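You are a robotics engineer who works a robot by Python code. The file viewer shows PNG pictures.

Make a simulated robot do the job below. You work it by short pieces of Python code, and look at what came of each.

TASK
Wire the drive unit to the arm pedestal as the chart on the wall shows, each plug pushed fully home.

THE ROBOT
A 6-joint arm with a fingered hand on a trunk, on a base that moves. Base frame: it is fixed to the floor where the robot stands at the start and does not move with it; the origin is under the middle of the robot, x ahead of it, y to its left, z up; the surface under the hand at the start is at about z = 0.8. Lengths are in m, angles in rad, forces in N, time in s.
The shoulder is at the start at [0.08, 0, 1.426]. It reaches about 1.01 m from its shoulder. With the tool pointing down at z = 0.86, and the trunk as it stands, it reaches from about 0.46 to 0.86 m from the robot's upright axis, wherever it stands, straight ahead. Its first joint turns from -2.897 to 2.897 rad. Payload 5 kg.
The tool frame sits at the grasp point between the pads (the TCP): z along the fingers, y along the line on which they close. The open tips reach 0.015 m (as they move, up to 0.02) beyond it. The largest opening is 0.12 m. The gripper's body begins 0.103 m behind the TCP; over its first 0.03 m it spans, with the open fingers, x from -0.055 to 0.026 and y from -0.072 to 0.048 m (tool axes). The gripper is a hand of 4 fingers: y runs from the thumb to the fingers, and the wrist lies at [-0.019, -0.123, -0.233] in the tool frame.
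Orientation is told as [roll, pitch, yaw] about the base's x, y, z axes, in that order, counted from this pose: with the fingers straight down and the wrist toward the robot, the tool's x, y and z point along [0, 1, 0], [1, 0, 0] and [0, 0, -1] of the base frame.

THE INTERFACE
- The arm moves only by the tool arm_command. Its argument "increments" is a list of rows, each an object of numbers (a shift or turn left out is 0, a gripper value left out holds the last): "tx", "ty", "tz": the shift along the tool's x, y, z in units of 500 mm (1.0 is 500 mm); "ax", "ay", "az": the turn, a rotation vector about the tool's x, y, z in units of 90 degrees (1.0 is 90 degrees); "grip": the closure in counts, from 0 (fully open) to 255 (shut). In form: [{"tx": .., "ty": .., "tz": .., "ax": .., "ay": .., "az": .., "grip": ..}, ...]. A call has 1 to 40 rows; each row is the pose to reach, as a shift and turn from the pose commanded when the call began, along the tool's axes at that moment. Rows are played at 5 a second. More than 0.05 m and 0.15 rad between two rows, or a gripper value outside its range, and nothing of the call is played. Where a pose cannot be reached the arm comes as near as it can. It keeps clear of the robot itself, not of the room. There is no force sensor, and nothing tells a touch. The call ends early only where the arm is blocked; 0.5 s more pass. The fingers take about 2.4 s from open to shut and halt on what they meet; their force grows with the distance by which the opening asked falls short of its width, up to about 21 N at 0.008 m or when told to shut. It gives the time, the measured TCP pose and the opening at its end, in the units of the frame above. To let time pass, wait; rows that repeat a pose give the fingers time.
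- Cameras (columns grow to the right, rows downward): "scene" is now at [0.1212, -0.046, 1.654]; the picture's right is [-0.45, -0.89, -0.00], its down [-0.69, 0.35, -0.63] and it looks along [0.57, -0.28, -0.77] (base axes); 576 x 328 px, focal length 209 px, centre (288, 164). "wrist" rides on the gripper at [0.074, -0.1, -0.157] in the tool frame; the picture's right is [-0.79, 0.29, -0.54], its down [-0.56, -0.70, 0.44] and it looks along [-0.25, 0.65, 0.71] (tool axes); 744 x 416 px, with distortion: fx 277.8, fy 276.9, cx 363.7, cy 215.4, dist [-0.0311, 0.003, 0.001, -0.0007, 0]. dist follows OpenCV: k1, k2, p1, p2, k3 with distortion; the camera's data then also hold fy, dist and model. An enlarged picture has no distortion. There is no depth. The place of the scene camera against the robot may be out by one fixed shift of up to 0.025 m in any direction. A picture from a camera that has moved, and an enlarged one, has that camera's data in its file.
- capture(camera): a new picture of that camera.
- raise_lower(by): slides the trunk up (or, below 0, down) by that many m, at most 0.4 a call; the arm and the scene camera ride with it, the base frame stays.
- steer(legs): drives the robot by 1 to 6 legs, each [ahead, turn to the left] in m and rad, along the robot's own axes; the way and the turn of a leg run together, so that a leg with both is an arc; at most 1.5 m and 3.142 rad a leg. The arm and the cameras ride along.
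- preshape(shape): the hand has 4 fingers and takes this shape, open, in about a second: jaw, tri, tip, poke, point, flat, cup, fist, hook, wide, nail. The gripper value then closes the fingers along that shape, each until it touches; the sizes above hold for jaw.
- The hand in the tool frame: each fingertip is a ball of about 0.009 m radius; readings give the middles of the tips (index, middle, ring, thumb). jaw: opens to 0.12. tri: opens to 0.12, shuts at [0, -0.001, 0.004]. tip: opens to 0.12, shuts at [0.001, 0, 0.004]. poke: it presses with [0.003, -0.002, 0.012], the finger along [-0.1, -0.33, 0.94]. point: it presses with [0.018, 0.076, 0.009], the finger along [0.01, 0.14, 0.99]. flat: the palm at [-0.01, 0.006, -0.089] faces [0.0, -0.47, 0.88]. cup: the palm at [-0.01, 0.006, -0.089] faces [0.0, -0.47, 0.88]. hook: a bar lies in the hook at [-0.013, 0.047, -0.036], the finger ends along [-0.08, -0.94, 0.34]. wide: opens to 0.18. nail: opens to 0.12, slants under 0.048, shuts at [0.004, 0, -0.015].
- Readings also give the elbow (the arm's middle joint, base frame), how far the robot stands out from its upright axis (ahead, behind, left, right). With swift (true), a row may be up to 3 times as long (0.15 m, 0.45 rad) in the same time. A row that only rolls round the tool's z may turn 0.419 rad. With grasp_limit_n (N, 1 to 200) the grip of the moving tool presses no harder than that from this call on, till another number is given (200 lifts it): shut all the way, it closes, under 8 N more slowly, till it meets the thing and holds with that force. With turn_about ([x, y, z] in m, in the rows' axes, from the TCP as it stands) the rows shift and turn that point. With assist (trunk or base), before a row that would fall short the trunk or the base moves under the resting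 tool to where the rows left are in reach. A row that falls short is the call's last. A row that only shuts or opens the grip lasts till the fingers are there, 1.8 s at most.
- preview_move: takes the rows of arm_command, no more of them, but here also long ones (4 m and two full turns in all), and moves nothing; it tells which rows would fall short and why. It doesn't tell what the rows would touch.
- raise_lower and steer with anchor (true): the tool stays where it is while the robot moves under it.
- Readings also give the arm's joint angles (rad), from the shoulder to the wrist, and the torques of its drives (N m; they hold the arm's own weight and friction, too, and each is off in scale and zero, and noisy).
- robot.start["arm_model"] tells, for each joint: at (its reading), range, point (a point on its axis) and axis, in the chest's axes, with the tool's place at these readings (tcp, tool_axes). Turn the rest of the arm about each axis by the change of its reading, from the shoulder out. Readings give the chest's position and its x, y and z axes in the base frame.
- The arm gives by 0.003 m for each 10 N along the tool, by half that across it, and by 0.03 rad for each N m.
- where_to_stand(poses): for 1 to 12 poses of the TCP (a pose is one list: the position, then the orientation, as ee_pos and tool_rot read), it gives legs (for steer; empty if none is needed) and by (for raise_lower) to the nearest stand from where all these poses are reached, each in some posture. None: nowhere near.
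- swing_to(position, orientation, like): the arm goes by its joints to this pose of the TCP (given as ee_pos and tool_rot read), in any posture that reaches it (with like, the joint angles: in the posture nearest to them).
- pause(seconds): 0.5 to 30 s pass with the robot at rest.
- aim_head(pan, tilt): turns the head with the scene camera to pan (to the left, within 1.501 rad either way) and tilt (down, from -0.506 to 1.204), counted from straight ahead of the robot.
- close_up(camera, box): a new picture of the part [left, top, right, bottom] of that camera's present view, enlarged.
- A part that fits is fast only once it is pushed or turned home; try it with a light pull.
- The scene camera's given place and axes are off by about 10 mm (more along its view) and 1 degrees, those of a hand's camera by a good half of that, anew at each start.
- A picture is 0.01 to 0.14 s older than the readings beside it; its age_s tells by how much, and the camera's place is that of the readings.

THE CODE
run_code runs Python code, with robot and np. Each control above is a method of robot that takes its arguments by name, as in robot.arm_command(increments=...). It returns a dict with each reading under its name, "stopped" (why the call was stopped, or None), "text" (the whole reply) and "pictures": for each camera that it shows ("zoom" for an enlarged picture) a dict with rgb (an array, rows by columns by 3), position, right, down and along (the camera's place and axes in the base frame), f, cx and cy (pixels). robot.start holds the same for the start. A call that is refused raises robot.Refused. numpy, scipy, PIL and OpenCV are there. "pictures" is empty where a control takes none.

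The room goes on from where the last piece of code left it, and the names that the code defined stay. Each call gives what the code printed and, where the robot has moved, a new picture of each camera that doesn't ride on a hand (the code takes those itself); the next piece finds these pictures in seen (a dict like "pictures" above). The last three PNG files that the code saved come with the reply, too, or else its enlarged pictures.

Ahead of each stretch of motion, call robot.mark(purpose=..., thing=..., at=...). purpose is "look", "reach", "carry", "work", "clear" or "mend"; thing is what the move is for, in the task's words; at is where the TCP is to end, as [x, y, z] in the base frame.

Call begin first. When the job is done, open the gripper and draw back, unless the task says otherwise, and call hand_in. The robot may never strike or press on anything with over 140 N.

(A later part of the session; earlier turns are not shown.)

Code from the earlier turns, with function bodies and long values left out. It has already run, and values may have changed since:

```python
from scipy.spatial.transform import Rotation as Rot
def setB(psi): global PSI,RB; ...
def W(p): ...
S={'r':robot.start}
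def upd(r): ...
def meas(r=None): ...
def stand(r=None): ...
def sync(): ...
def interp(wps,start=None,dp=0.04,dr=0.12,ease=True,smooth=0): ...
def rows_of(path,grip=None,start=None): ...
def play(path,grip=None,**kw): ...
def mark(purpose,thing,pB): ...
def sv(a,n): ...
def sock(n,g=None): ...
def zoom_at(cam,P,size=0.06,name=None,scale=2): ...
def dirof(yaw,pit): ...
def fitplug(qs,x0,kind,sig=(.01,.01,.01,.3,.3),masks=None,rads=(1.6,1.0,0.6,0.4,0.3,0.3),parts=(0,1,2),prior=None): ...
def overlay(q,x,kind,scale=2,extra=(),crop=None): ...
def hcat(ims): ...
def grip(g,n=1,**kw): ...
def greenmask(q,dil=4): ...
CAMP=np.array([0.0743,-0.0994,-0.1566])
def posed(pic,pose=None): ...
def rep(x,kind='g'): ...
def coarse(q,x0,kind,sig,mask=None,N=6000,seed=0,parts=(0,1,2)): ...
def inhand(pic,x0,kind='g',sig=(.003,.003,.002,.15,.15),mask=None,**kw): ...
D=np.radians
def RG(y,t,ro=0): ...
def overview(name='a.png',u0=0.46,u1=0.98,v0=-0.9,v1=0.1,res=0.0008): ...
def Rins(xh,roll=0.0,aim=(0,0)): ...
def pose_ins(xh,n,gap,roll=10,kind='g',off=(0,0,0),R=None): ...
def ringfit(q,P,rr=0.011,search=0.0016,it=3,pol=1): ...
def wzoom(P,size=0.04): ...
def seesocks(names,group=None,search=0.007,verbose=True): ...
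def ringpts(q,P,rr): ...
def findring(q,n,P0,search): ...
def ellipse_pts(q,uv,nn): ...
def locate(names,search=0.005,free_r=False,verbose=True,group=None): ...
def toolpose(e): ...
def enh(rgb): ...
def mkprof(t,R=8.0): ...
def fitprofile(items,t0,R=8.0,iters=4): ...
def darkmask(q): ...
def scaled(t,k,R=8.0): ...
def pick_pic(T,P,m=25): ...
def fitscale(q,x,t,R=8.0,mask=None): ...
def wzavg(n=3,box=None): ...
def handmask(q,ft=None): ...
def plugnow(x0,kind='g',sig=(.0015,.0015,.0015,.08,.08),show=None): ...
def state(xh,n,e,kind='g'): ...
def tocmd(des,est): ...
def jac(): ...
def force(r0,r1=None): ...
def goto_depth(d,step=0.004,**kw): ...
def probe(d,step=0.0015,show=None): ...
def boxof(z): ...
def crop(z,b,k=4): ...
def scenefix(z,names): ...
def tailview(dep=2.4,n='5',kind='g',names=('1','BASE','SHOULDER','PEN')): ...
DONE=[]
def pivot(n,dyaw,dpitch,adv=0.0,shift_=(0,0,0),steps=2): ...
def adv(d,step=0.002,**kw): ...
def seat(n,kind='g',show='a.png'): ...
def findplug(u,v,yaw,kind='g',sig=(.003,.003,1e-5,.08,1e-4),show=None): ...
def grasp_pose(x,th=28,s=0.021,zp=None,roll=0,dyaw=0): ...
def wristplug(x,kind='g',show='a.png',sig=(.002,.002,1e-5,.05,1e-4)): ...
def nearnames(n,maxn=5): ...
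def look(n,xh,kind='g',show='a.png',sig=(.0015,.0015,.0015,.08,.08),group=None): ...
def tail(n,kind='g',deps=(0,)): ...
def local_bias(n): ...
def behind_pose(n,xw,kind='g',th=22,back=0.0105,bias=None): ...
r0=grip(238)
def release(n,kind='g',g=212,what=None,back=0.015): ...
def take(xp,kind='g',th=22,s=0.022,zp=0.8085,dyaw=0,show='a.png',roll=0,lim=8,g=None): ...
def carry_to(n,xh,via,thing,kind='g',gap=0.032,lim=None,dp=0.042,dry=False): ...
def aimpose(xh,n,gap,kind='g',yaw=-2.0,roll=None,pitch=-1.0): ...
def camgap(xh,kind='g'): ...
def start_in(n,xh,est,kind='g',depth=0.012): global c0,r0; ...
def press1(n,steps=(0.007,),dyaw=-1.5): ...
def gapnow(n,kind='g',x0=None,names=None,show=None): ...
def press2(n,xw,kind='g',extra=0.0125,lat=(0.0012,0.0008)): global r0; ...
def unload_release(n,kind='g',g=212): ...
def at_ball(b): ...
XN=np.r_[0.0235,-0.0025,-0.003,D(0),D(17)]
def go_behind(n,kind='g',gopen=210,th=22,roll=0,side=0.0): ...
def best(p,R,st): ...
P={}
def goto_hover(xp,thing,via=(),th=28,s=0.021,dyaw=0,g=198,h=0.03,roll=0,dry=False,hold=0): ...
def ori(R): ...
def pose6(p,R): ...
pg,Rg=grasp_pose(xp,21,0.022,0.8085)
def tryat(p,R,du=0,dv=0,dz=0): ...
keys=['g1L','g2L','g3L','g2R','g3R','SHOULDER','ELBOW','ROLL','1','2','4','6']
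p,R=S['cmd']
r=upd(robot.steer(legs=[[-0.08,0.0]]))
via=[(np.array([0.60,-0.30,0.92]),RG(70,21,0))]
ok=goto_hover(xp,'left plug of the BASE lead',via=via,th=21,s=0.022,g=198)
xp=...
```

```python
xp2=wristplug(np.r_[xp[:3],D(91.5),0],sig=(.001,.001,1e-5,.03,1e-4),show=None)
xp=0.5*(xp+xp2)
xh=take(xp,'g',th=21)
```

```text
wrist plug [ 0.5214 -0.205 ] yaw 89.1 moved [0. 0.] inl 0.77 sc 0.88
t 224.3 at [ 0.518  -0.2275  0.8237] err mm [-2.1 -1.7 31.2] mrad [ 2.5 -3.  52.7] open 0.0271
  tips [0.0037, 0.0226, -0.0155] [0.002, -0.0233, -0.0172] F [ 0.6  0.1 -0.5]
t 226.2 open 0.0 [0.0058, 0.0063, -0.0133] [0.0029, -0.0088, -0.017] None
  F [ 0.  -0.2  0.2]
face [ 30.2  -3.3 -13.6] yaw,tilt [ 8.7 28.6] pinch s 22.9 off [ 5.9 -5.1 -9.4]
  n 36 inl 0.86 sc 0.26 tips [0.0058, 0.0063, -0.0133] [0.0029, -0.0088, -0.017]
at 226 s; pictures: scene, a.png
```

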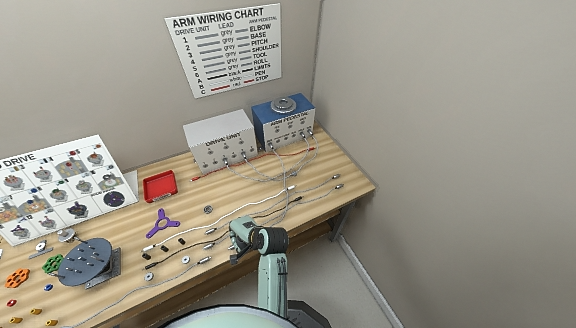

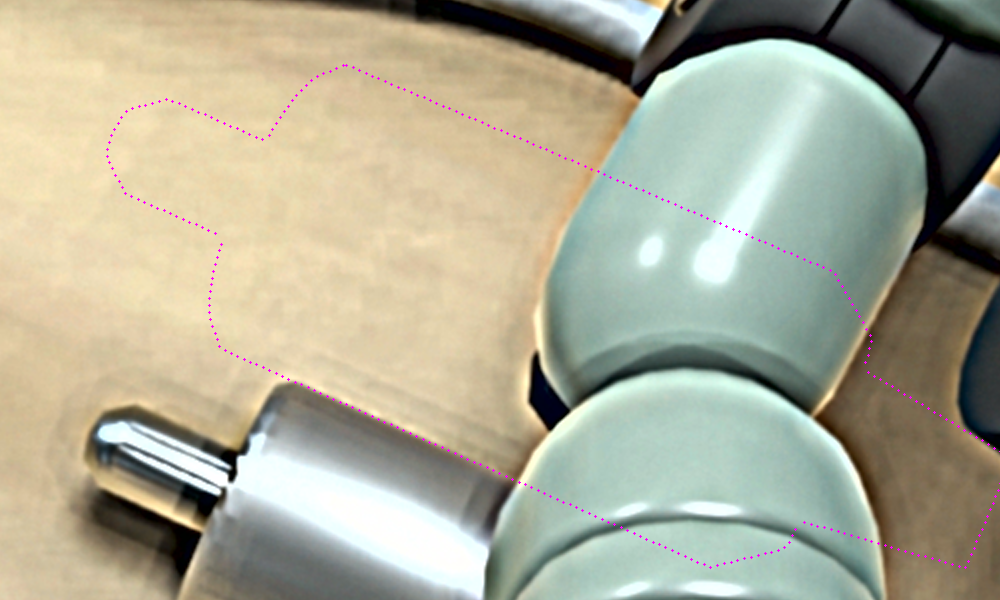

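```python
print(S['r']['text'])
sync(); print(S['cmd'][0])
pg,Rg=grasp_pose(xp,21,0.022,0.8085)
print(robot.preview_move(increments=rows_of([(pg+[0,0,0.02],Rg),(pg+[0,0,0.01],Rg),(pg,Rg)]))['text'])
for du,dv,dz in [(0,0,0),(-0.01,0,0),(-0.02,0,0),(-0.03,0,0),(0,0,-0.03),(0,0,-0.05),(0,0,-0.08)]:
    print(du,dv,dz,tryat(pg,Rg,du,dv,dz),tryat(pg+[0,0,0.03],Rg,du,dv,dz))
for dy in (-3,0,3):
    for ro in (0,2,4):
        p_,R_=grasp_pose(xp,21,0.022,0.8085,ro,dy); print(dy,ro,tryat(p_,R_),end=' | ')
```

```text
t: 226.2
ee_pos: [0.4288, -0.3689, 0.8237]
tool_rot: [0.369, -0.001, -0.26]
opening: 0.0
shape: nail
fingertips: [[0.0058, 0.0063, -0.0133], [-0.0107, -0.0052, -0.0558], [-0.033, -0.0086, -0.0663], [0.0029, -0.0088, -0.017]]
joint angles: [0.447, -0.284, 0.0, 2.194, 0.569, -1.436, -0.29]
joint torques: [-0.31, 4.19, 0.21, 10.06, 0.92, 0.8, -0.07]
elbow: [0.0363, -0.2148, 0.9557]
joints allow a turn about the tool's z of: [0.0, -1.222]
trunk travel left (down, up): [-0.637, 0.203]
robot x, y, heading: [0.0195, -0.2467, -0.293]
stands out: [0.492, 0.296, 0.338, 0.338]
chest position: [0.0167, -0.2409, 1.3583]
chest axes: [[0.9585, -0.285, 0.0], [0.285, 0.9585, 0.0], [0.0, 0.0, 1.0]]
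head pan, tilt: [-0.464, 0.883]
[ 0.5179194  -0.22741184  0.8237    ]
would fall short: row 1, 2, 3 (row 1: the arm would meet the robot's body; short by 0.011 m and 0.052 rad; the last pose is in reach with the trunk moved by -0.1 m; with assist the robot looks for a place from which the rows are in reach)
fingertips at the last pose, as now bent (base frame): [[0.438, -0.37, 0.808], [0.418, -0.396, 0.841], [0.408, -0.418, 0.842], [0.422, -0.369, 0.809]]
0 0 0 0.44B 0.36B
-0.01 0 0 0.46B 0.38
-0.02 0 0 0.48 0.40
-0.03 0 0 0.49 0.42
0 0 -0.03 0.36B 0.29
0 0 -0.05 0.31B 0.24
0 0 -0.08 0.24 0.17
-3 0 0.43B | -3 2 0.43B | -3 4 0.43B | 0 0 0.44B | 0 2 0.44B | 0 4 0.44 | 3 0 0.45B | 3 2 0.45 | 3 4 0.46 |
at 226 s; pictures: scene
```

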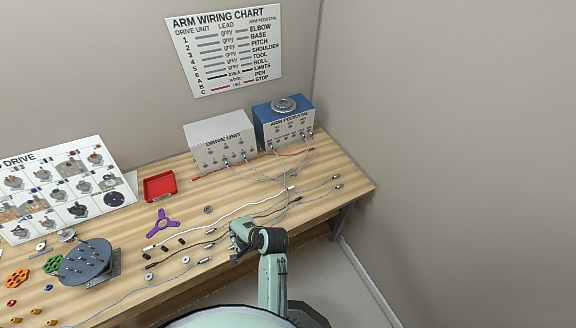

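```python
def play(path,grip=None,**kw):
    i=0
    while i<len(path):
        seg=path[i:i+40]; g=grip[i:i+40] if hasattr(grip,'__len__') else grip
        rows=rows_of(seg,g); t=robot.preview_move(increments=rows)['text']
        if not t.startswith('every'): raise RuntimeError('not moved: '+t[:330])
        r=upd(robot.arm_command(increments=rows,**kw)); i+=40
        if r['stopped']:
            print('STOPPED',r['stopped']); print(r['text']); sync(); raise RuntimeError('stopped')
        S['cmd']=seg[-1]
    p,R=meas(); print('t %.1f at'%r['t'],p.round(4),'err mm',((p-S['cmd'][0])*1e3).round(1),'mrad',(Rot.from_matrix(R@S['cmd'][1].T).as_rotvec()*1e3).round(1),'open',r['opening'])
    return r
for ro,dy in ((2,2),(3,2),(3,3),(4,2)):
    p_,R_=grasp_pose(xp,21,0.022,0.8085,ro,dy); path=interp([(p_+[0,0,0.009],R_,0.009),(p_,R_,0.0045)],ease=False,dr=0.06)
    t=robot.preview_move(increments=rows_of(path+[(p_+[0,0,-0.002],R_)]))['text']; print(ro,dy,t[:100])
```

```text
2 2 would fall short: row 5, 6 (row 5: the arm would meet the robot's body; short by 0.003 m and 0.0 rad
3 2 every row is in reach
fingertips at the last pose, as now bent (base frame): [[0.438, -0.369, 0.805]
3 3 every row is in reach
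fingertips at the last pose, as now bent (base frame): [[0.438, -0.369, 0.805]
4 2 every row is in reach
fingertips at the last pose, as now bent (base frame): [[0.438, -0.369, 0.805]
at 226 s; pictures: scene
```

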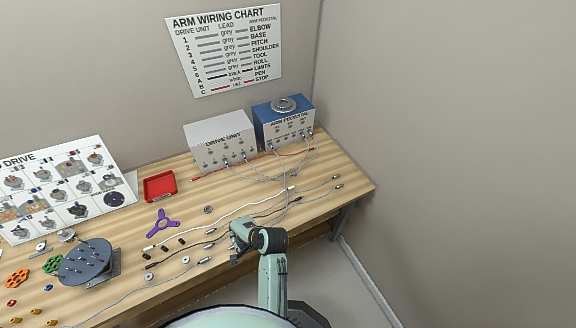

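```python
mark('mend','left plug of the BASE lead',pg)
grip(198)
xp=wristplug(xp,sig=(.003,.003,1e-5,.03,1e-4),show='b.png')
xh=take(xp,'g',th=21,roll=3,dyaw=2)
```

```text
t 227.2 open 0.0255 [0.004, 0.0222, -0.0146] [0.0024, -0.0226, -0.0163] None
wrist plug [ 0.5202 -0.205 ] yaw 89.2 moved [-1.1  0. ] inl 0.99 sc 0.95
t 228.5 at [ 0.5185 -0.2264  0.7939] err mm [ 0.3 -0.7  1.4] mrad [-0.4 -3.4 -1. ] open 0.0264
  tips [0.004, 0.0222, -0.0146] [0.0024, -0.0226, -0.0163] F [-0.5 -0.6 -3.8]
t 230.0 open 0.0117 [0.0055, 0.0122, -0.0161] [0.0024, -0.017, -0.017] None
  F [-2.1 -0.2 -1.6]
face [24.  -1.9 -5.4] yaw,tilt [ 0.2 22.2] pinch s 22.8 off [-1.1  0.4  2.6]
  n 173 inl 0.92 sc 0.91 tips [0.0055, 0.0122, -0.0161] [0.0024, -0.017, -0.017]
at 230 s; pictures: scene, b.png, a.png
```

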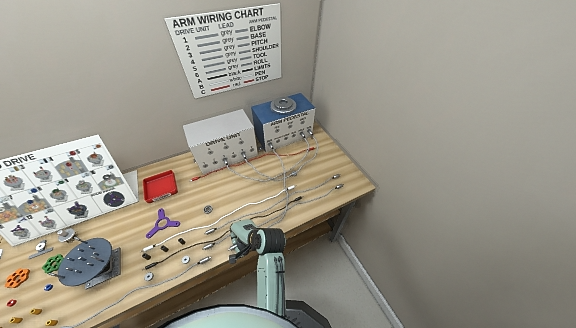

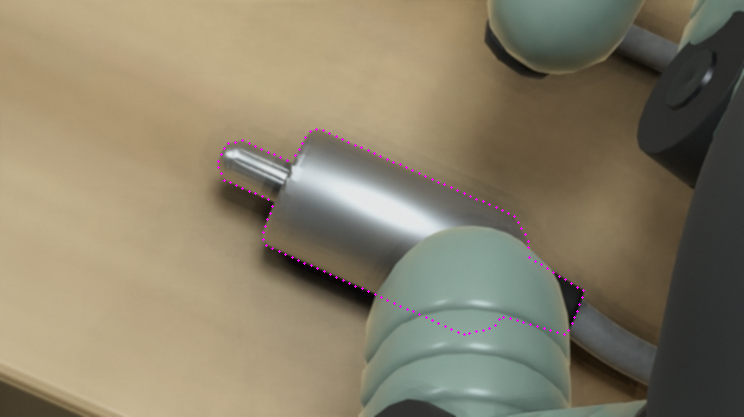

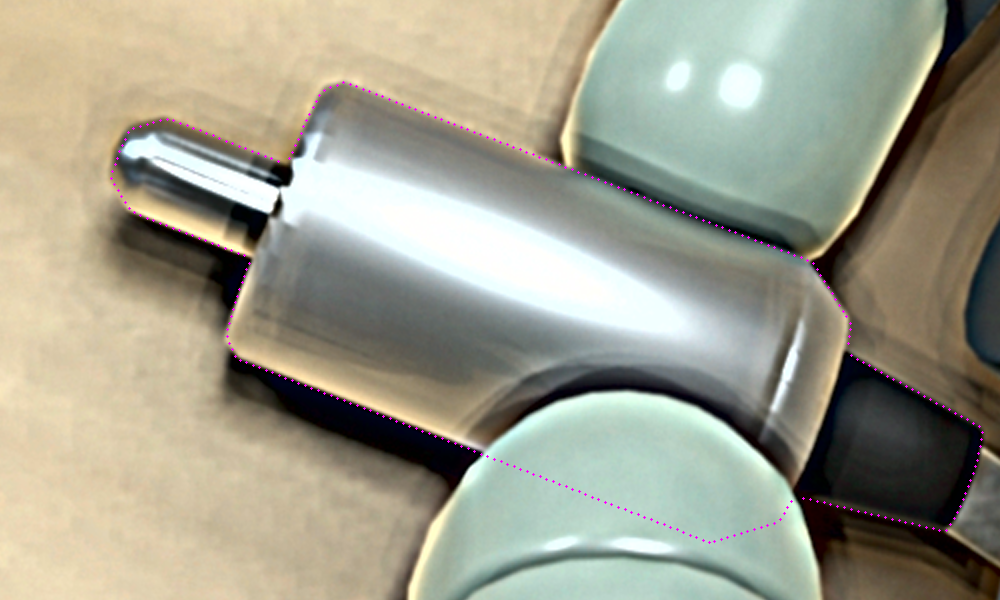

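```python
ROLL=-4
p,R=S['cmd']
via=[(p+[0.001,0,0.016],R,0.008),(np.array([0.58,-0.235,0.92]),RG(72,20,2)),(np.array([0.69,-0.245,1.0]),RG(32,19,0)),(np.array([0.785,-0.258,0.96]),RG(5,19,-3))]
XN2=XN.copy(); XN2[4]=D(19.5); XN2[2]=-0.004
ok=carry_to('2',XN2,via,'grey lead plug to socket 2','g',gap=0.03,lim=12)
if ok:
    grip(255,grasp_limit_n=200)
    xh,est=look('2',XN2,sig=(.002,.002,.002,.08,.12))
```

```text
rows 22 min margin 0.19 max joint step 0.33 end q [-0.15  0.76  0.79 -0.77 -1.44  1.92]
t 234.7 at [ 0.8452 -0.2641  0.8425] err mm [ 0.4 -1.1  0.1] mrad [-5.3 -2.  -1.7] open 0.0071
t 235.4 open 0.0076 [0.005, 0.0107, -0.0152] [0.0027, -0.0167, -0.0161] None
  rings [('2', 60, 0.24), ('1', 60, 0.3), ('A', 60, 0.25), ('B', 60, 0.23)] corr [-0.7 -0.1  0.7 -0.  -0.1 -0.1] r 11.018 b 0.10
face [24.1 -2.9 -3.5] yaw,tilt [-1.8 18.9] pinch s 23.1 off [-1.6  0.8  4.7]
  n 174 inl 0.91 sc 0.98 tips [0.005, 0.0107, -0.0152] [0.0027, -0.0167, -0.0161]
tip-socket [-29.9  -0.3  -0.3] dir deg [-0.2 -0.4] p-cmd [0.8 0.  0.2] rot [-4.8 -2.3  0.3]
at 235 s; pictures: scene, a.png
```

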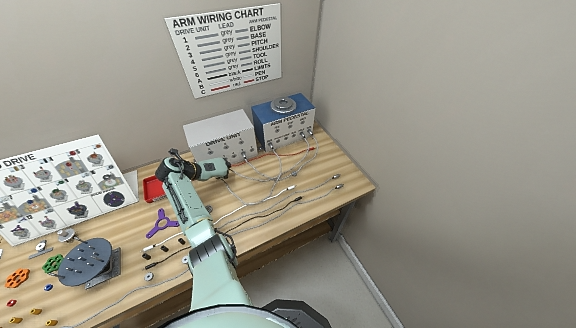

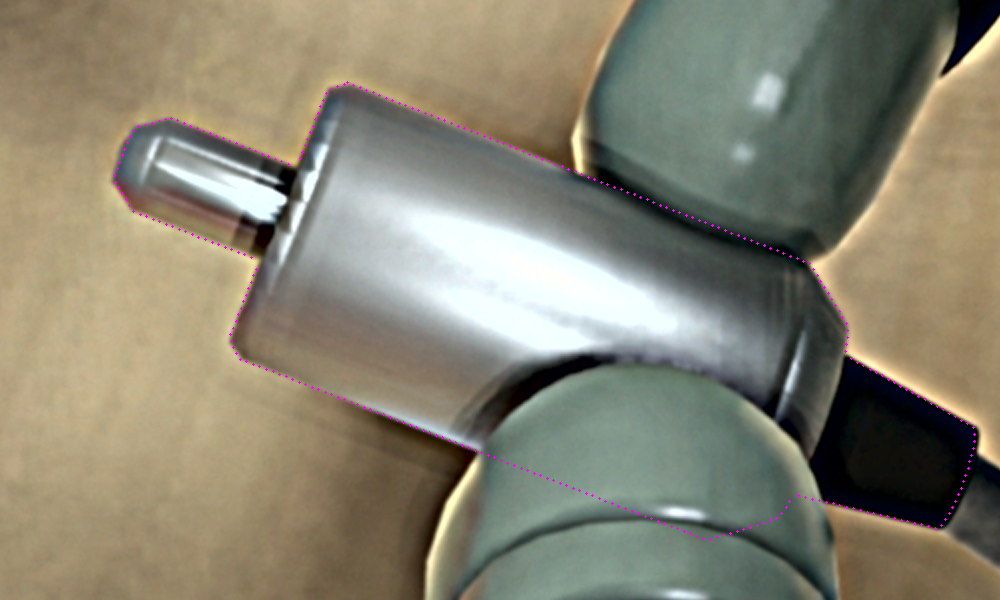

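```python
S['what']='grey lead plug into socket 2'
xh=start_in('2',xh,est,'g',depth=0.012)
sv(enh(wzoom(sock('2')-[0.02,0,0],0.06)['rgb']),'a.png')
```

```text
t 236.6 at [ 0.8622 -0.2627  0.8426] err mm [-0.1 -0.9 -0.3] mrad [-3.1  5.3  0.2] open 0.0061
  rings [('2', 60, 0.3), ('1', 60, 0.25), ('A', 59, 0.24), ('B', 60, 0.28)] corr [ 0.6 -0.1  0.9 -2.7 -0.4 -2. ] r 11.018 b 0.14
face [24.  -2.9 -3.3] yaw,tilt [-2.2 18.9] pinch s 22.6 off [-1.7  0.8  5. ]
  n 174 inl 0.86 sc 0.93 tips [0.005, 0.0107, -0.0152] [0.0035, -0.0165, -0.0159]
tip-socket [-12.4  -0.   -0.5] dir deg [-1.6 -1.3] p-cmd [ 0.5 -0.1  0.1] rot [-4.2  3.3  0.1]
t 238.7 at [ 0.8827 -0.2637  0.8428] err mm [-4.1 -1.9 -0.7] mrad [-6.2  4.5 -3.8] open 0.0064
F [9.9 1.8 0.8] hand 8.0 [0.0089, 0.0107, -0.0142] [0.0007, -0.0151, -0.017]
at 239 s; pictures: scene, a.png
```

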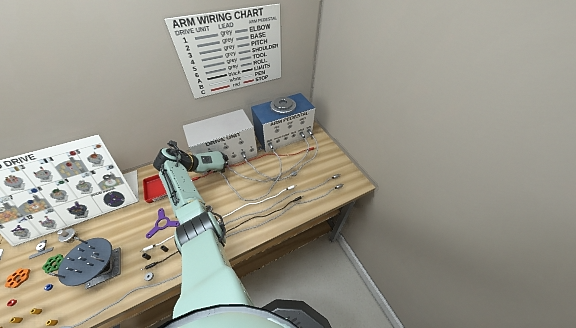

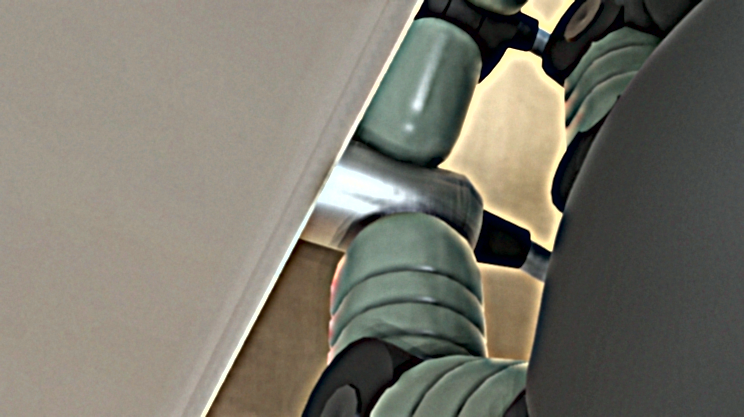

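```python
z=zoom_at('scene',sock('2')-[0.02,0.02,0],0.07); sv(z['rgb'],'a.png')
w=robot.capture(camera='wrist')['pictures']['wrist']; sv(w['rgb'],'b.png')
```

```text
at 239 s; pictures: a.png, b.png
```

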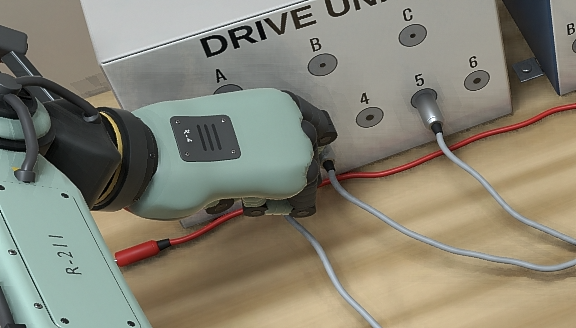

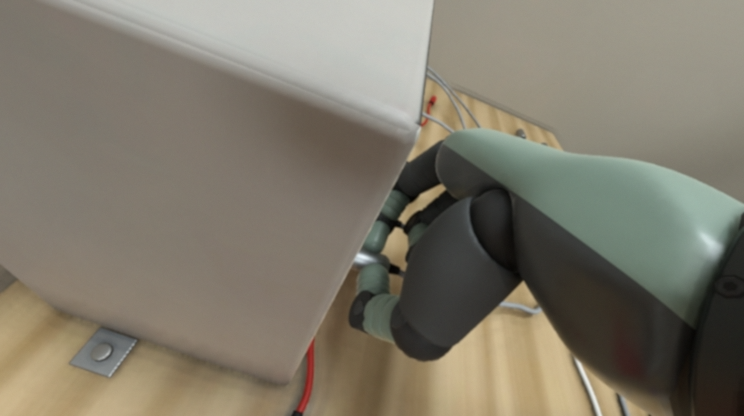

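```python
press1('2',steps=(0.004,))
```

```text
t 239.6 at [ 0.8874 -0.2604  0.8432] err mm [-3.3  0.7 -0.3] mrad [-3.1  4.4 -0.6] open 0.0064
F [ 9.7 -1.3  0.9] hand 12.8 [0.0058, 0.0107, -0.0137] [0.0017, -0.0154, -0.0169]
at 240 s; pictures: scene
```

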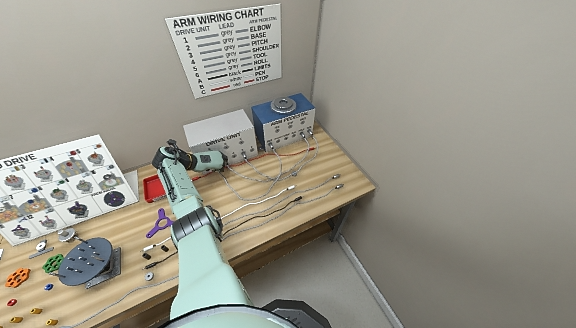

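```python
press1('2',steps=(0.003,),dyaw=0)
```

```text
t 240.8 at [ 0.89   -0.2615  0.844 ] err mm [-3.7 -0.4  0.5] mrad [-2.1  4.3  1.4] open 0.0064
F [10.8 -1.2 -0.5] hand 15.4 [0.005, 0.0113, -0.0138] [0.0017, -0.0154, -0.0169]
at 241 s; pictures: scene
```

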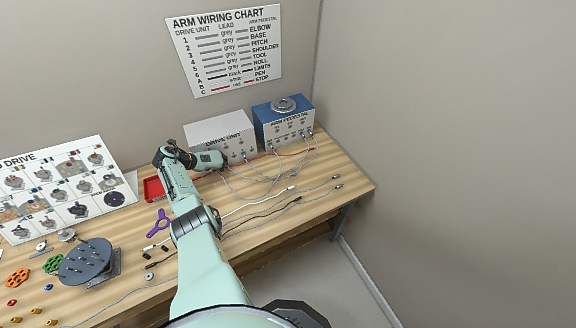

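```python
xw=go_behind('2',gopen=212,th=20,roll=-4,side=0.001)
```

```text
t 241.3 at [ 0.8892 -0.2617  0.8418] err mm [ 1.2 -0.6 -1.7] mrad [-1.2  3.2 -1.5] open 0.0063
t 242.8 open 0.0236 [0.0036, 0.0211, -0.0153] [0.0033, -0.0195, -0.0167] None
t 244.1 at [ 0.8694 -0.2609  0.8381] err mm [ 1.5 -0.7  0.6] mrad [-1.2 -2.9 -0.3] open 0.0212
  face-socket [-0.3  0.6  0.6] yaw,pitch [-0.4  1.3] inl 0.96 s 38.2 off [ 0.   0.9 -0.3] p-cmd [ 1.3 -0.3  0.6]
at 244 s; pictures: scene, a.png
```

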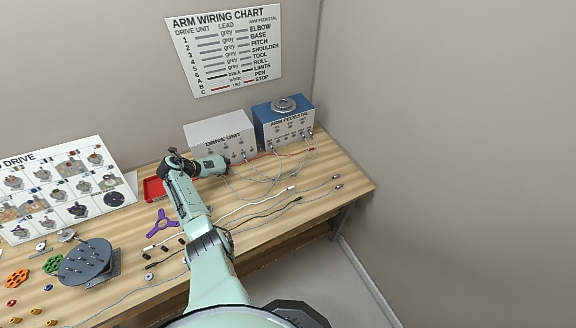

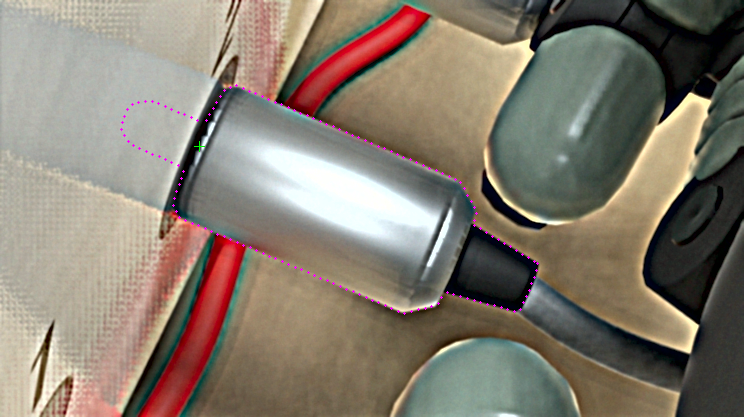

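```python
DONE.append('2')
im=overview('a.png',v1=0.15)
xa=findplug(0.5656,-0.7378,-90); xb=findplug(0.6177,-0.7574,-90)
```

```text
plug [ 0.5653 -0.7382] yaw -89.7 inl 0.93 sc 1.06
plug [ 0.6174 -0.7577] yaw -89.8 inl 0.97 sc 1.06
at 244 s; pictures: a.png
```

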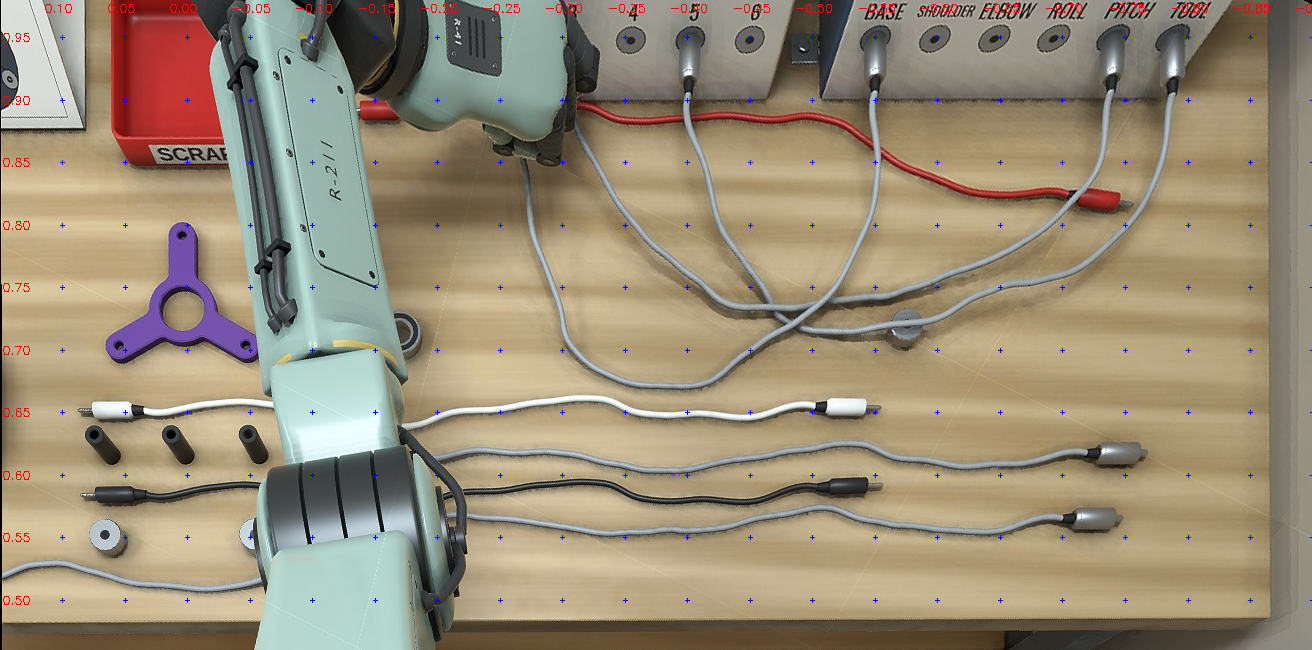

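```python
xp=xa+np.array([0.003,-0.002,0,0,0])
p,R=S['cmd']
via=[(p+[-0.004,0,0.02],R,0.015),(p+[-0.05,-0.02,0.08],RG(-3,21,0)),(np.array([0.66,-0.60,0.92]),RG(-60,21,2))]
ok=goto_hover(xp,'right plug of the second grey lead',via=via,th=21,s=0.022,g=198,hold=4,roll=3)
if ok: xp=wristplug(xp)
```

```text
rows 21 min margin 0.03 max joint step 0.14 end q [ 0.66  0.78  0.66 -0.62 -1.73  2.61]
t 248.6 at [ 0.5675 -0.7225  0.8235] err mm [ 0.5 -1.   0.5] mrad [-0.5  0.4 -0.2] open 0.0269
wrist plug [ 0.568 -0.739] yaw -89.8 moved [-0.3  1.3] inl 0.96 sc 1.01
at 249 s; pictures: scene, a.png
```

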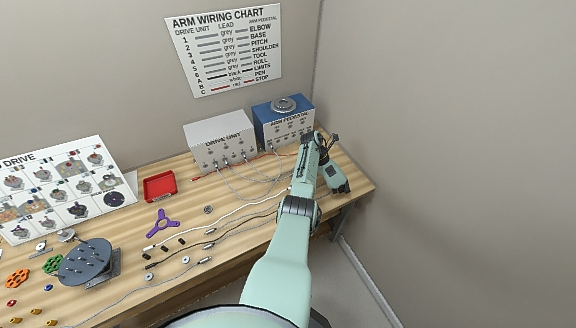

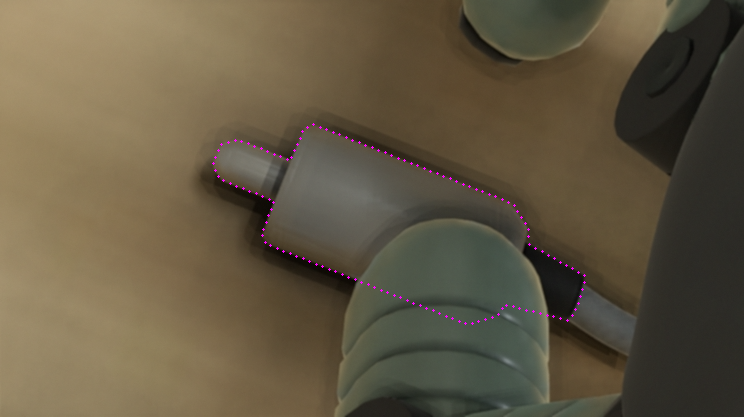

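```python
xh=take(xp,'g',th=21,roll=3)
```

```text
t 249.8 at [ 0.5684 -0.7221  0.7939] err mm [ 1.5 -1.8  1.4] mrad [-0.5  0.4  1.2] open 0.0271
  tips [0.0034, 0.0233, -0.0141] [0.0028, -0.0239, -0.0171] F [ 0.6 -0.3 -2.3]
t 251.1 open 0.0125 [0.0056, 0.0129, -0.0158] [0.0033, -0.017, -0.0164] None
  F [ 0.5 -1.  -2.7]
face [23.8 -2.7 -5.6] yaw,tilt [-1.3 21.1] pinch s 21.8 off [-1.  -0.2  2.6]
  n 201 inl 0.98 sc 1.02 tips [0.0056, 0.0129, -0.0158] [0.0033, -0.017, -0.0164]
at 251 s; pictures: scene, a.png
```

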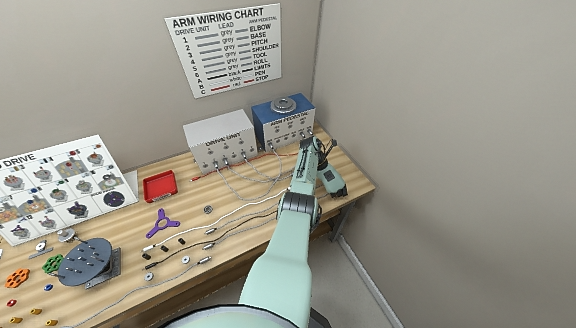

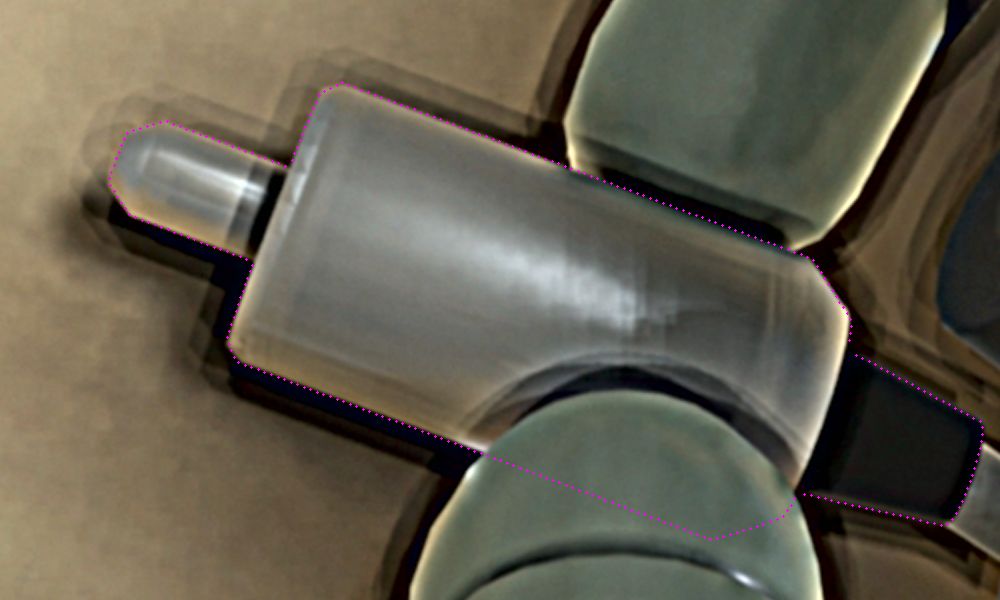

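```python
ROLL=5
p,R=S['cmd']
via=[(p+[0,0,0.016],R,0.008),(np.array([0.59,-0.69,0.90]),RG(-70,20,3)),(np.array([0.68,-0.62,0.98]),RG(-32,19,3)),(np.array([0.78,-0.585,0.95]),RG(-8,19,4))]
ok=carry_to('SHOULDER',XN2,via,'grey lead plug to SHOULDER','g',gap=0.03,lim=12)
if ok:
    grip(255,grasp_limit_n=200)
    xh,est=look('SHOULDER',XN2,sig=(.002,.002,.002,.08,.12))
```

```text
rows 21 min margin 0.08 max joint step 0.48 end q [ 0.38  0.96  0.45 -0.52 -1.01  1.55]
t 255.6 at [ 0.8471 -0.5803  0.8418] err mm [ 0.9 -0.2 -0.2] mrad [-0.3 -1.2  1.8] open 0.0089
t 256.1 open 0.0083 [0.0045, 0.0111, -0.0147] [0.003, -0.0169, -0.017] None
  rings [('SHOULDER', 59, 0.22), ('ELBOW', 60, 0.23), ('PEN', 60, 0.29), ('STOP', 60, 0.21)] corr [-0.1 -1.3 -0.8 -0.4 -0.5 -0.6] r 11.011 b 0.11
face [24.2 -2.9 -4.6] yaw,tilt [-1.7 19.3] pinch s 23.0 off [-1.3  0.7  3.7]
  n 172 inl 0.95 sc 0.93 tips [0.0045, 0.0111, -0.0147] [0.003, -0.0169, -0.017]
tip-socket [-29.6   0.5   1.5] dir deg [-0.4 -0.5] p-cmd [1.3 0.9 0.9] rot [-1.6 -2.7  0.3]
at 256 s; pictures: scene, a.png
```

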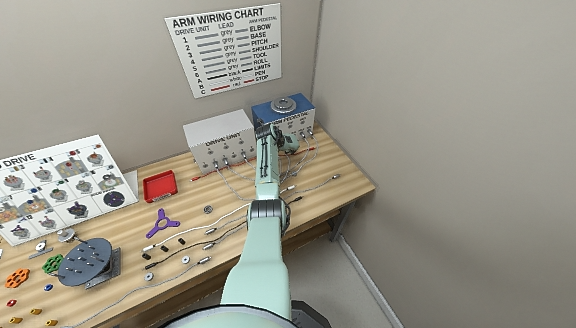

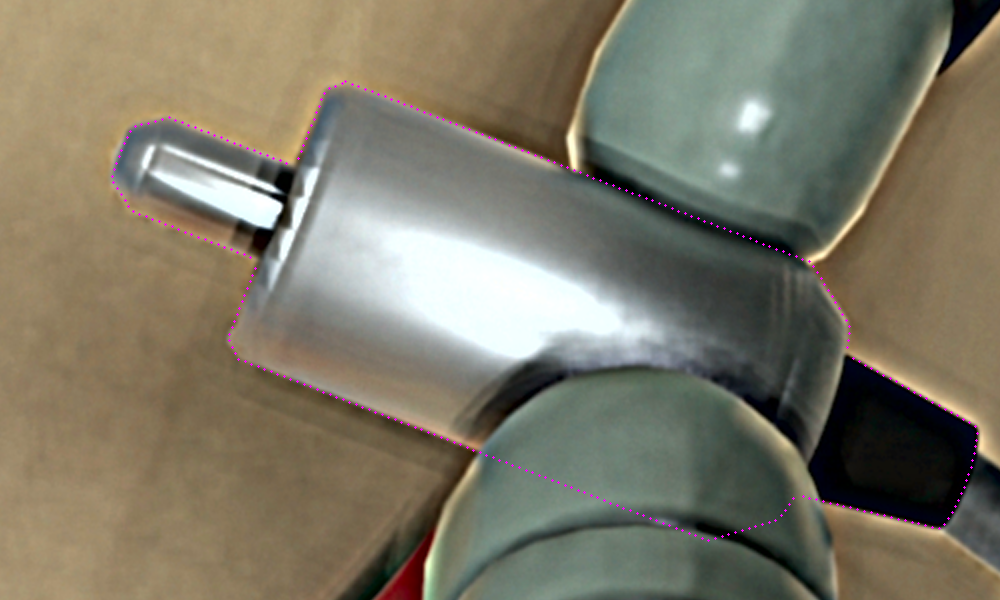

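```python
S['what']='grey lead plug into SHOULDER'
xh=start_in('SHOULDER',xh,est,'g',depth=0.012)
F=force(r0); hand=(meas()[0][0]-S['u0'])*1e3
if hand>5.5 and F[0]<14: press1('SHOULDER',steps=(0.004,))
sv(enh(wzoom(sock('SHOULDER')-[0.02,0,0],0.06)['rgb']),'a.png')
```

```text
t 257.1 at [ 0.8659 -0.5801  0.8416] err mm [ 0.8 -0.3  0.8] mrad [-0.5 -3.6  2.1] open 0.0082
  rings [('SHOULDER', 60, 0.27), ('ELBOW', 60, 0.33), ('PEN', 60, 0.22), ('STOP', 60, 0.25)] corr [-0.8  0.1  0.4 -0.4 -0.2 -0.4] r 11.004 b 0.17
face [24.3 -3.  -4.8] yaw,tilt [-2.3 18.4] pinch s 23.1 off [-1.2  0.5  3.6]
  n 177 inl 0.94 sc 0.97 tips [0.0045, 0.0111, -0.0147] [0.0028, -0.0165, -0.0168]
tip-socket [-11.4   0.5   0.5] dir deg [-1.4 -0. ] p-cmd [0.5 1.3 0.8] rot [ 0.8 -4.9  1.2]
t 259.1 at [ 0.8844 -0.5835  0.8409] err mm [-4.1 -3.2  0.6] mrad [ 3.8  0.2 -1.6] open 0.0073
F [13.5  4.2 -1.4] hand 7.0 [0.0064, 0.0112, -0.0156] [-0.0013, -0.0148, -0.0167]
t 260.0 at [ 0.8863 -0.5838  0.8424] err mm [-6.2 -4.1  2.1] mrad [ 8.7 -1.4 -1.5] open 0.0074
F [15.7  3.9 -1.2] hand 9.0 [0.0058, 0.0126, -0.0153] [-0.0023, -0.0145, -0.0176]
at 260 s; pictures: scene, a.png
```

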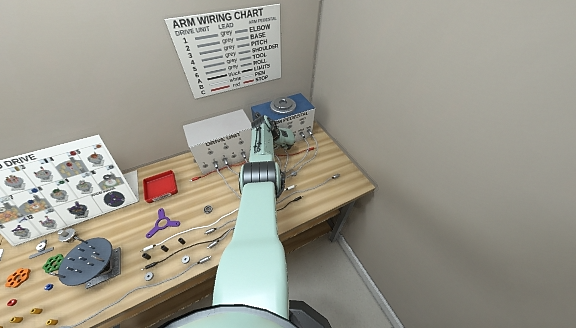

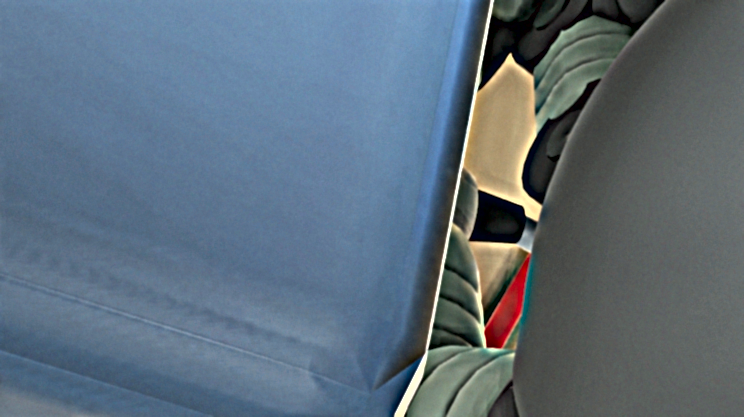

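```python
z=zoom_at('scene',sock('SHOULDER')+[-0.02,0.03,0.06],0.14); sv(z['rgb'],'a.png')
w=robot.capture(camera='wrist')['pictures']['wrist']; sv(w['rgb'],'b.png')
p,R=meas(); print('cam',p+R@CAMP, S['r']['joint angles'],S['r']['joint torques'],r0['joint torques'])
```

```text
cam [ 0.91611117 -0.50390315  1.02311052] [0.377, 0.984, 0.0, 0.405, -0.541, -1.025, 1.613] [-9.24, 34.79, 0.25, 12.77, 0.49, 4.41, 0.42] [-0.52, 27.56, 0.32, 10.38, -1.11, 0.68, -0.06]
at 260 s; pictures: a.png, b.png
```

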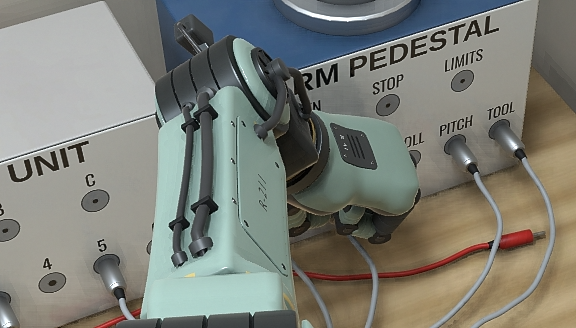

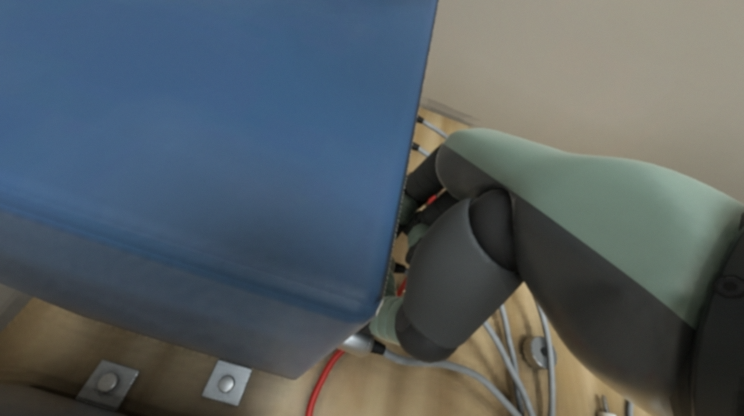

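```python
xw=go_behind('SHOULDER',gopen=213,th=21,roll=7,side=-0.001)
print(force(r0).round(1))
```

```text
t 260.6 at [ 0.8843 -0.5824  0.8419] err mm [ 0.  -2.7  1.6] mrad [ 2.3 -4.8  1.2] open 0.0072
t 262.1 open 0.0252 [0.0041, 0.0194, -0.0147] [0.0056, -0.0235, -0.0171] None
t 263.2 at [ 0.8693 -0.58    0.8381] err mm [-0.2 -0.6  1.2] mrad [-0.2 -1.5  0.3] open 0.0216
  face-socket [-5.3 -0.   0.5] yaw,pitch [3.8 2.5] inl 0.96 s 34.5 off [ 0.1 -0.6 -1.2] p-cmd [0.8 0.3 1.3]
[ 1.6 -0.4 -2. ]
at 263 s; pictures: scene, a.png
```

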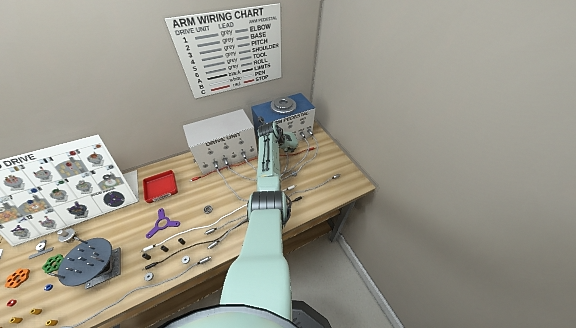

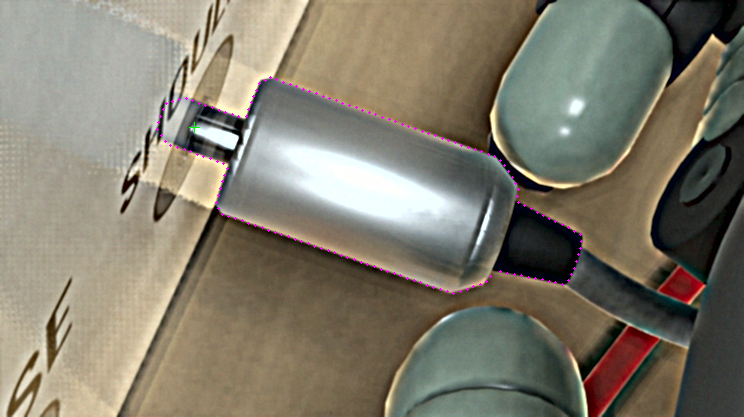

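```python
xw=press2('SHOULDER',xw,'g',extra=0.009,lat=(0.002,0.0))
print(S['r']['fingertips'])
```

```text
t 264.7 at [ 0.8685 -0.5777  0.8378] err mm [ 0.4 -0.7  1.1] mrad [-2.2 -3.5 -1.9] open 0.0048
t 265.4 open 0.0021 [0.0051, 0.0094, -0.0141] [0.0036, -0.0119, -0.0172] None
t 266.7 at [ 0.8749 -0.5782  0.8373] err mm [-7.4 -3.2  0.6] mrad [  2.8  -2.5 -12.8] open 0.0023
F [15.9  4.2  1.1]
  face-socket [-0.  -0.2 -0.9] yaw,pitch [-2.5 -3.1] inl 0.95 s 35.8 off [0.1 0.6 1.4] p-cmd [-8.1 -1.8  0.5]
[[0.0051, 0.0094, -0.0141], [-0.0111, -0.0026, -0.0697], [-0.034, -0.0051, -0.0776], [0.0021, -0.0111, -0.0173]]
at 267 s; pictures: scene, a.png
```

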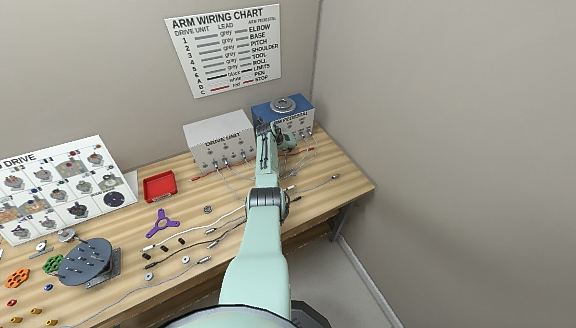

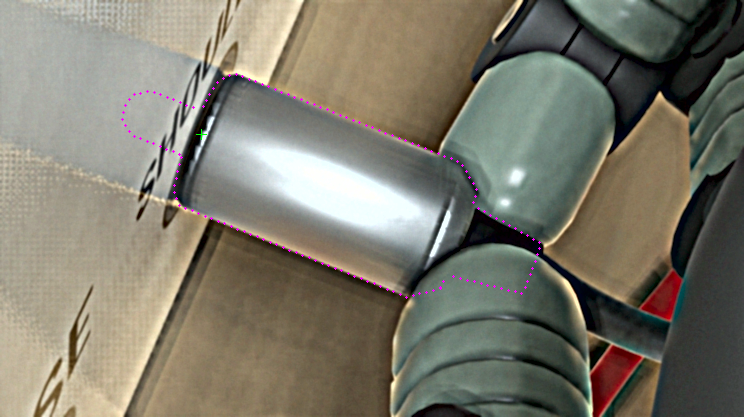

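```python
xw=unload_release('SHOULDER','g',g=213)
DONE.append('SHOULDER')
im=overview('b.png',v1=0.15)
```

```text
t 267.3 at [ 0.8737 -0.5778  0.8374] err mm [ 0.9 -0.8  1.7] mrad [-0.2 -6.4 -8.3] open 0.0018
F [0.7 2.  0.7]
t 269.2 open 0.0211 [0.0038, 0.0199, -0.0149] [0.0029, -0.0208, -0.0166] None
t 270.2 at [ 0.8576 -0.5768  0.866 ] err mm [-0.2  0.2  0.3] mrad [-4.2 -4.4 -5. ] open 0.0209
  seat: face-socket [-0.   0.1 -0.1] yaw,pitch [-1.  -0.7] inl 0.92
at 270 s; pictures: scene, a.png, b.png
```

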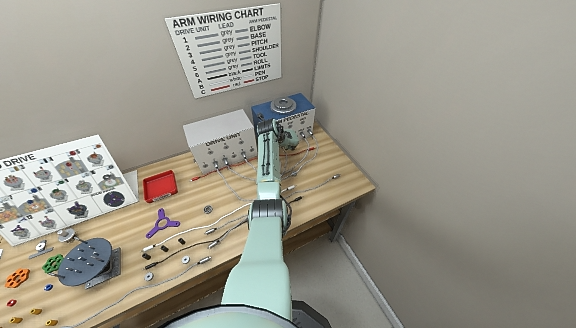

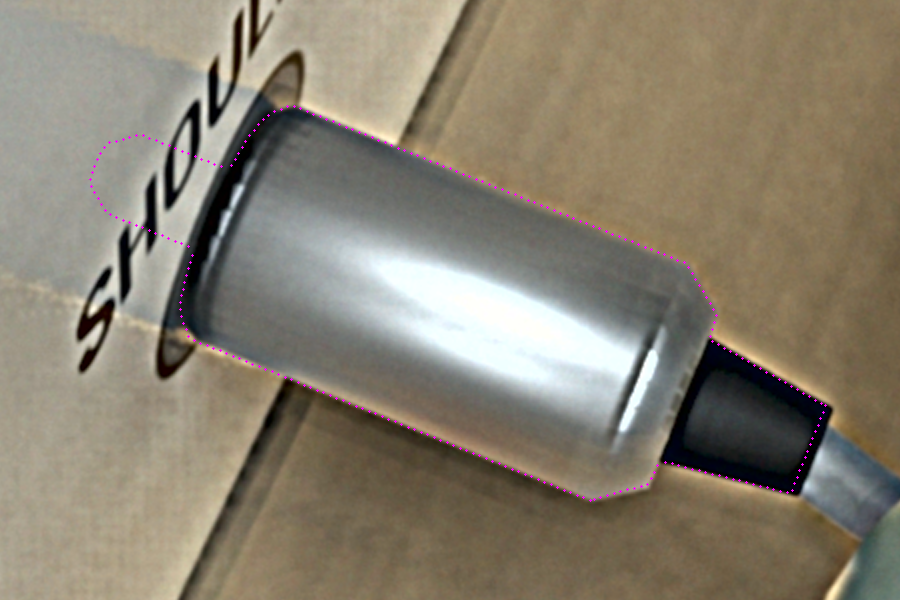

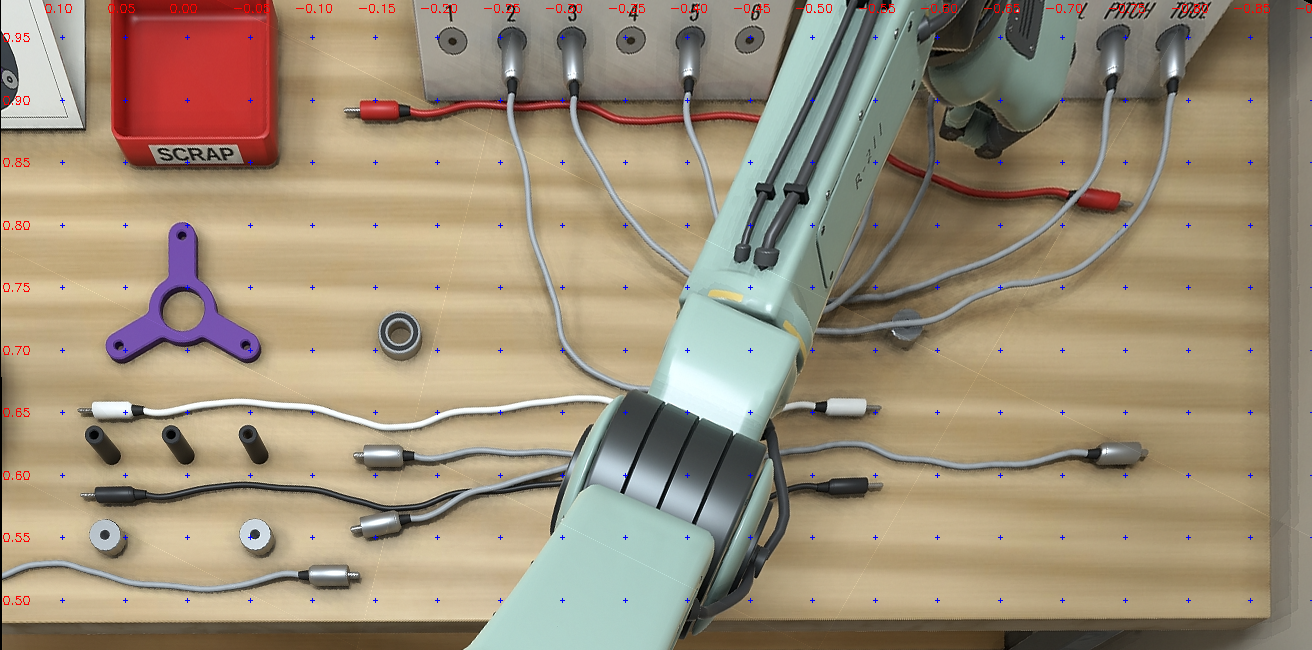

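```python
xp=findplug(0.558,-0.139,99)
im=overview('a.png',u0=0.50,u1=0.68,v0=-0.32,v1=-0.05,res=0.00022)
```

```text
plug [ 0.5576 -0.1393] yaw 101.4 inl 0.97 sc 1.09
at 270 s; pictures: a.png
```

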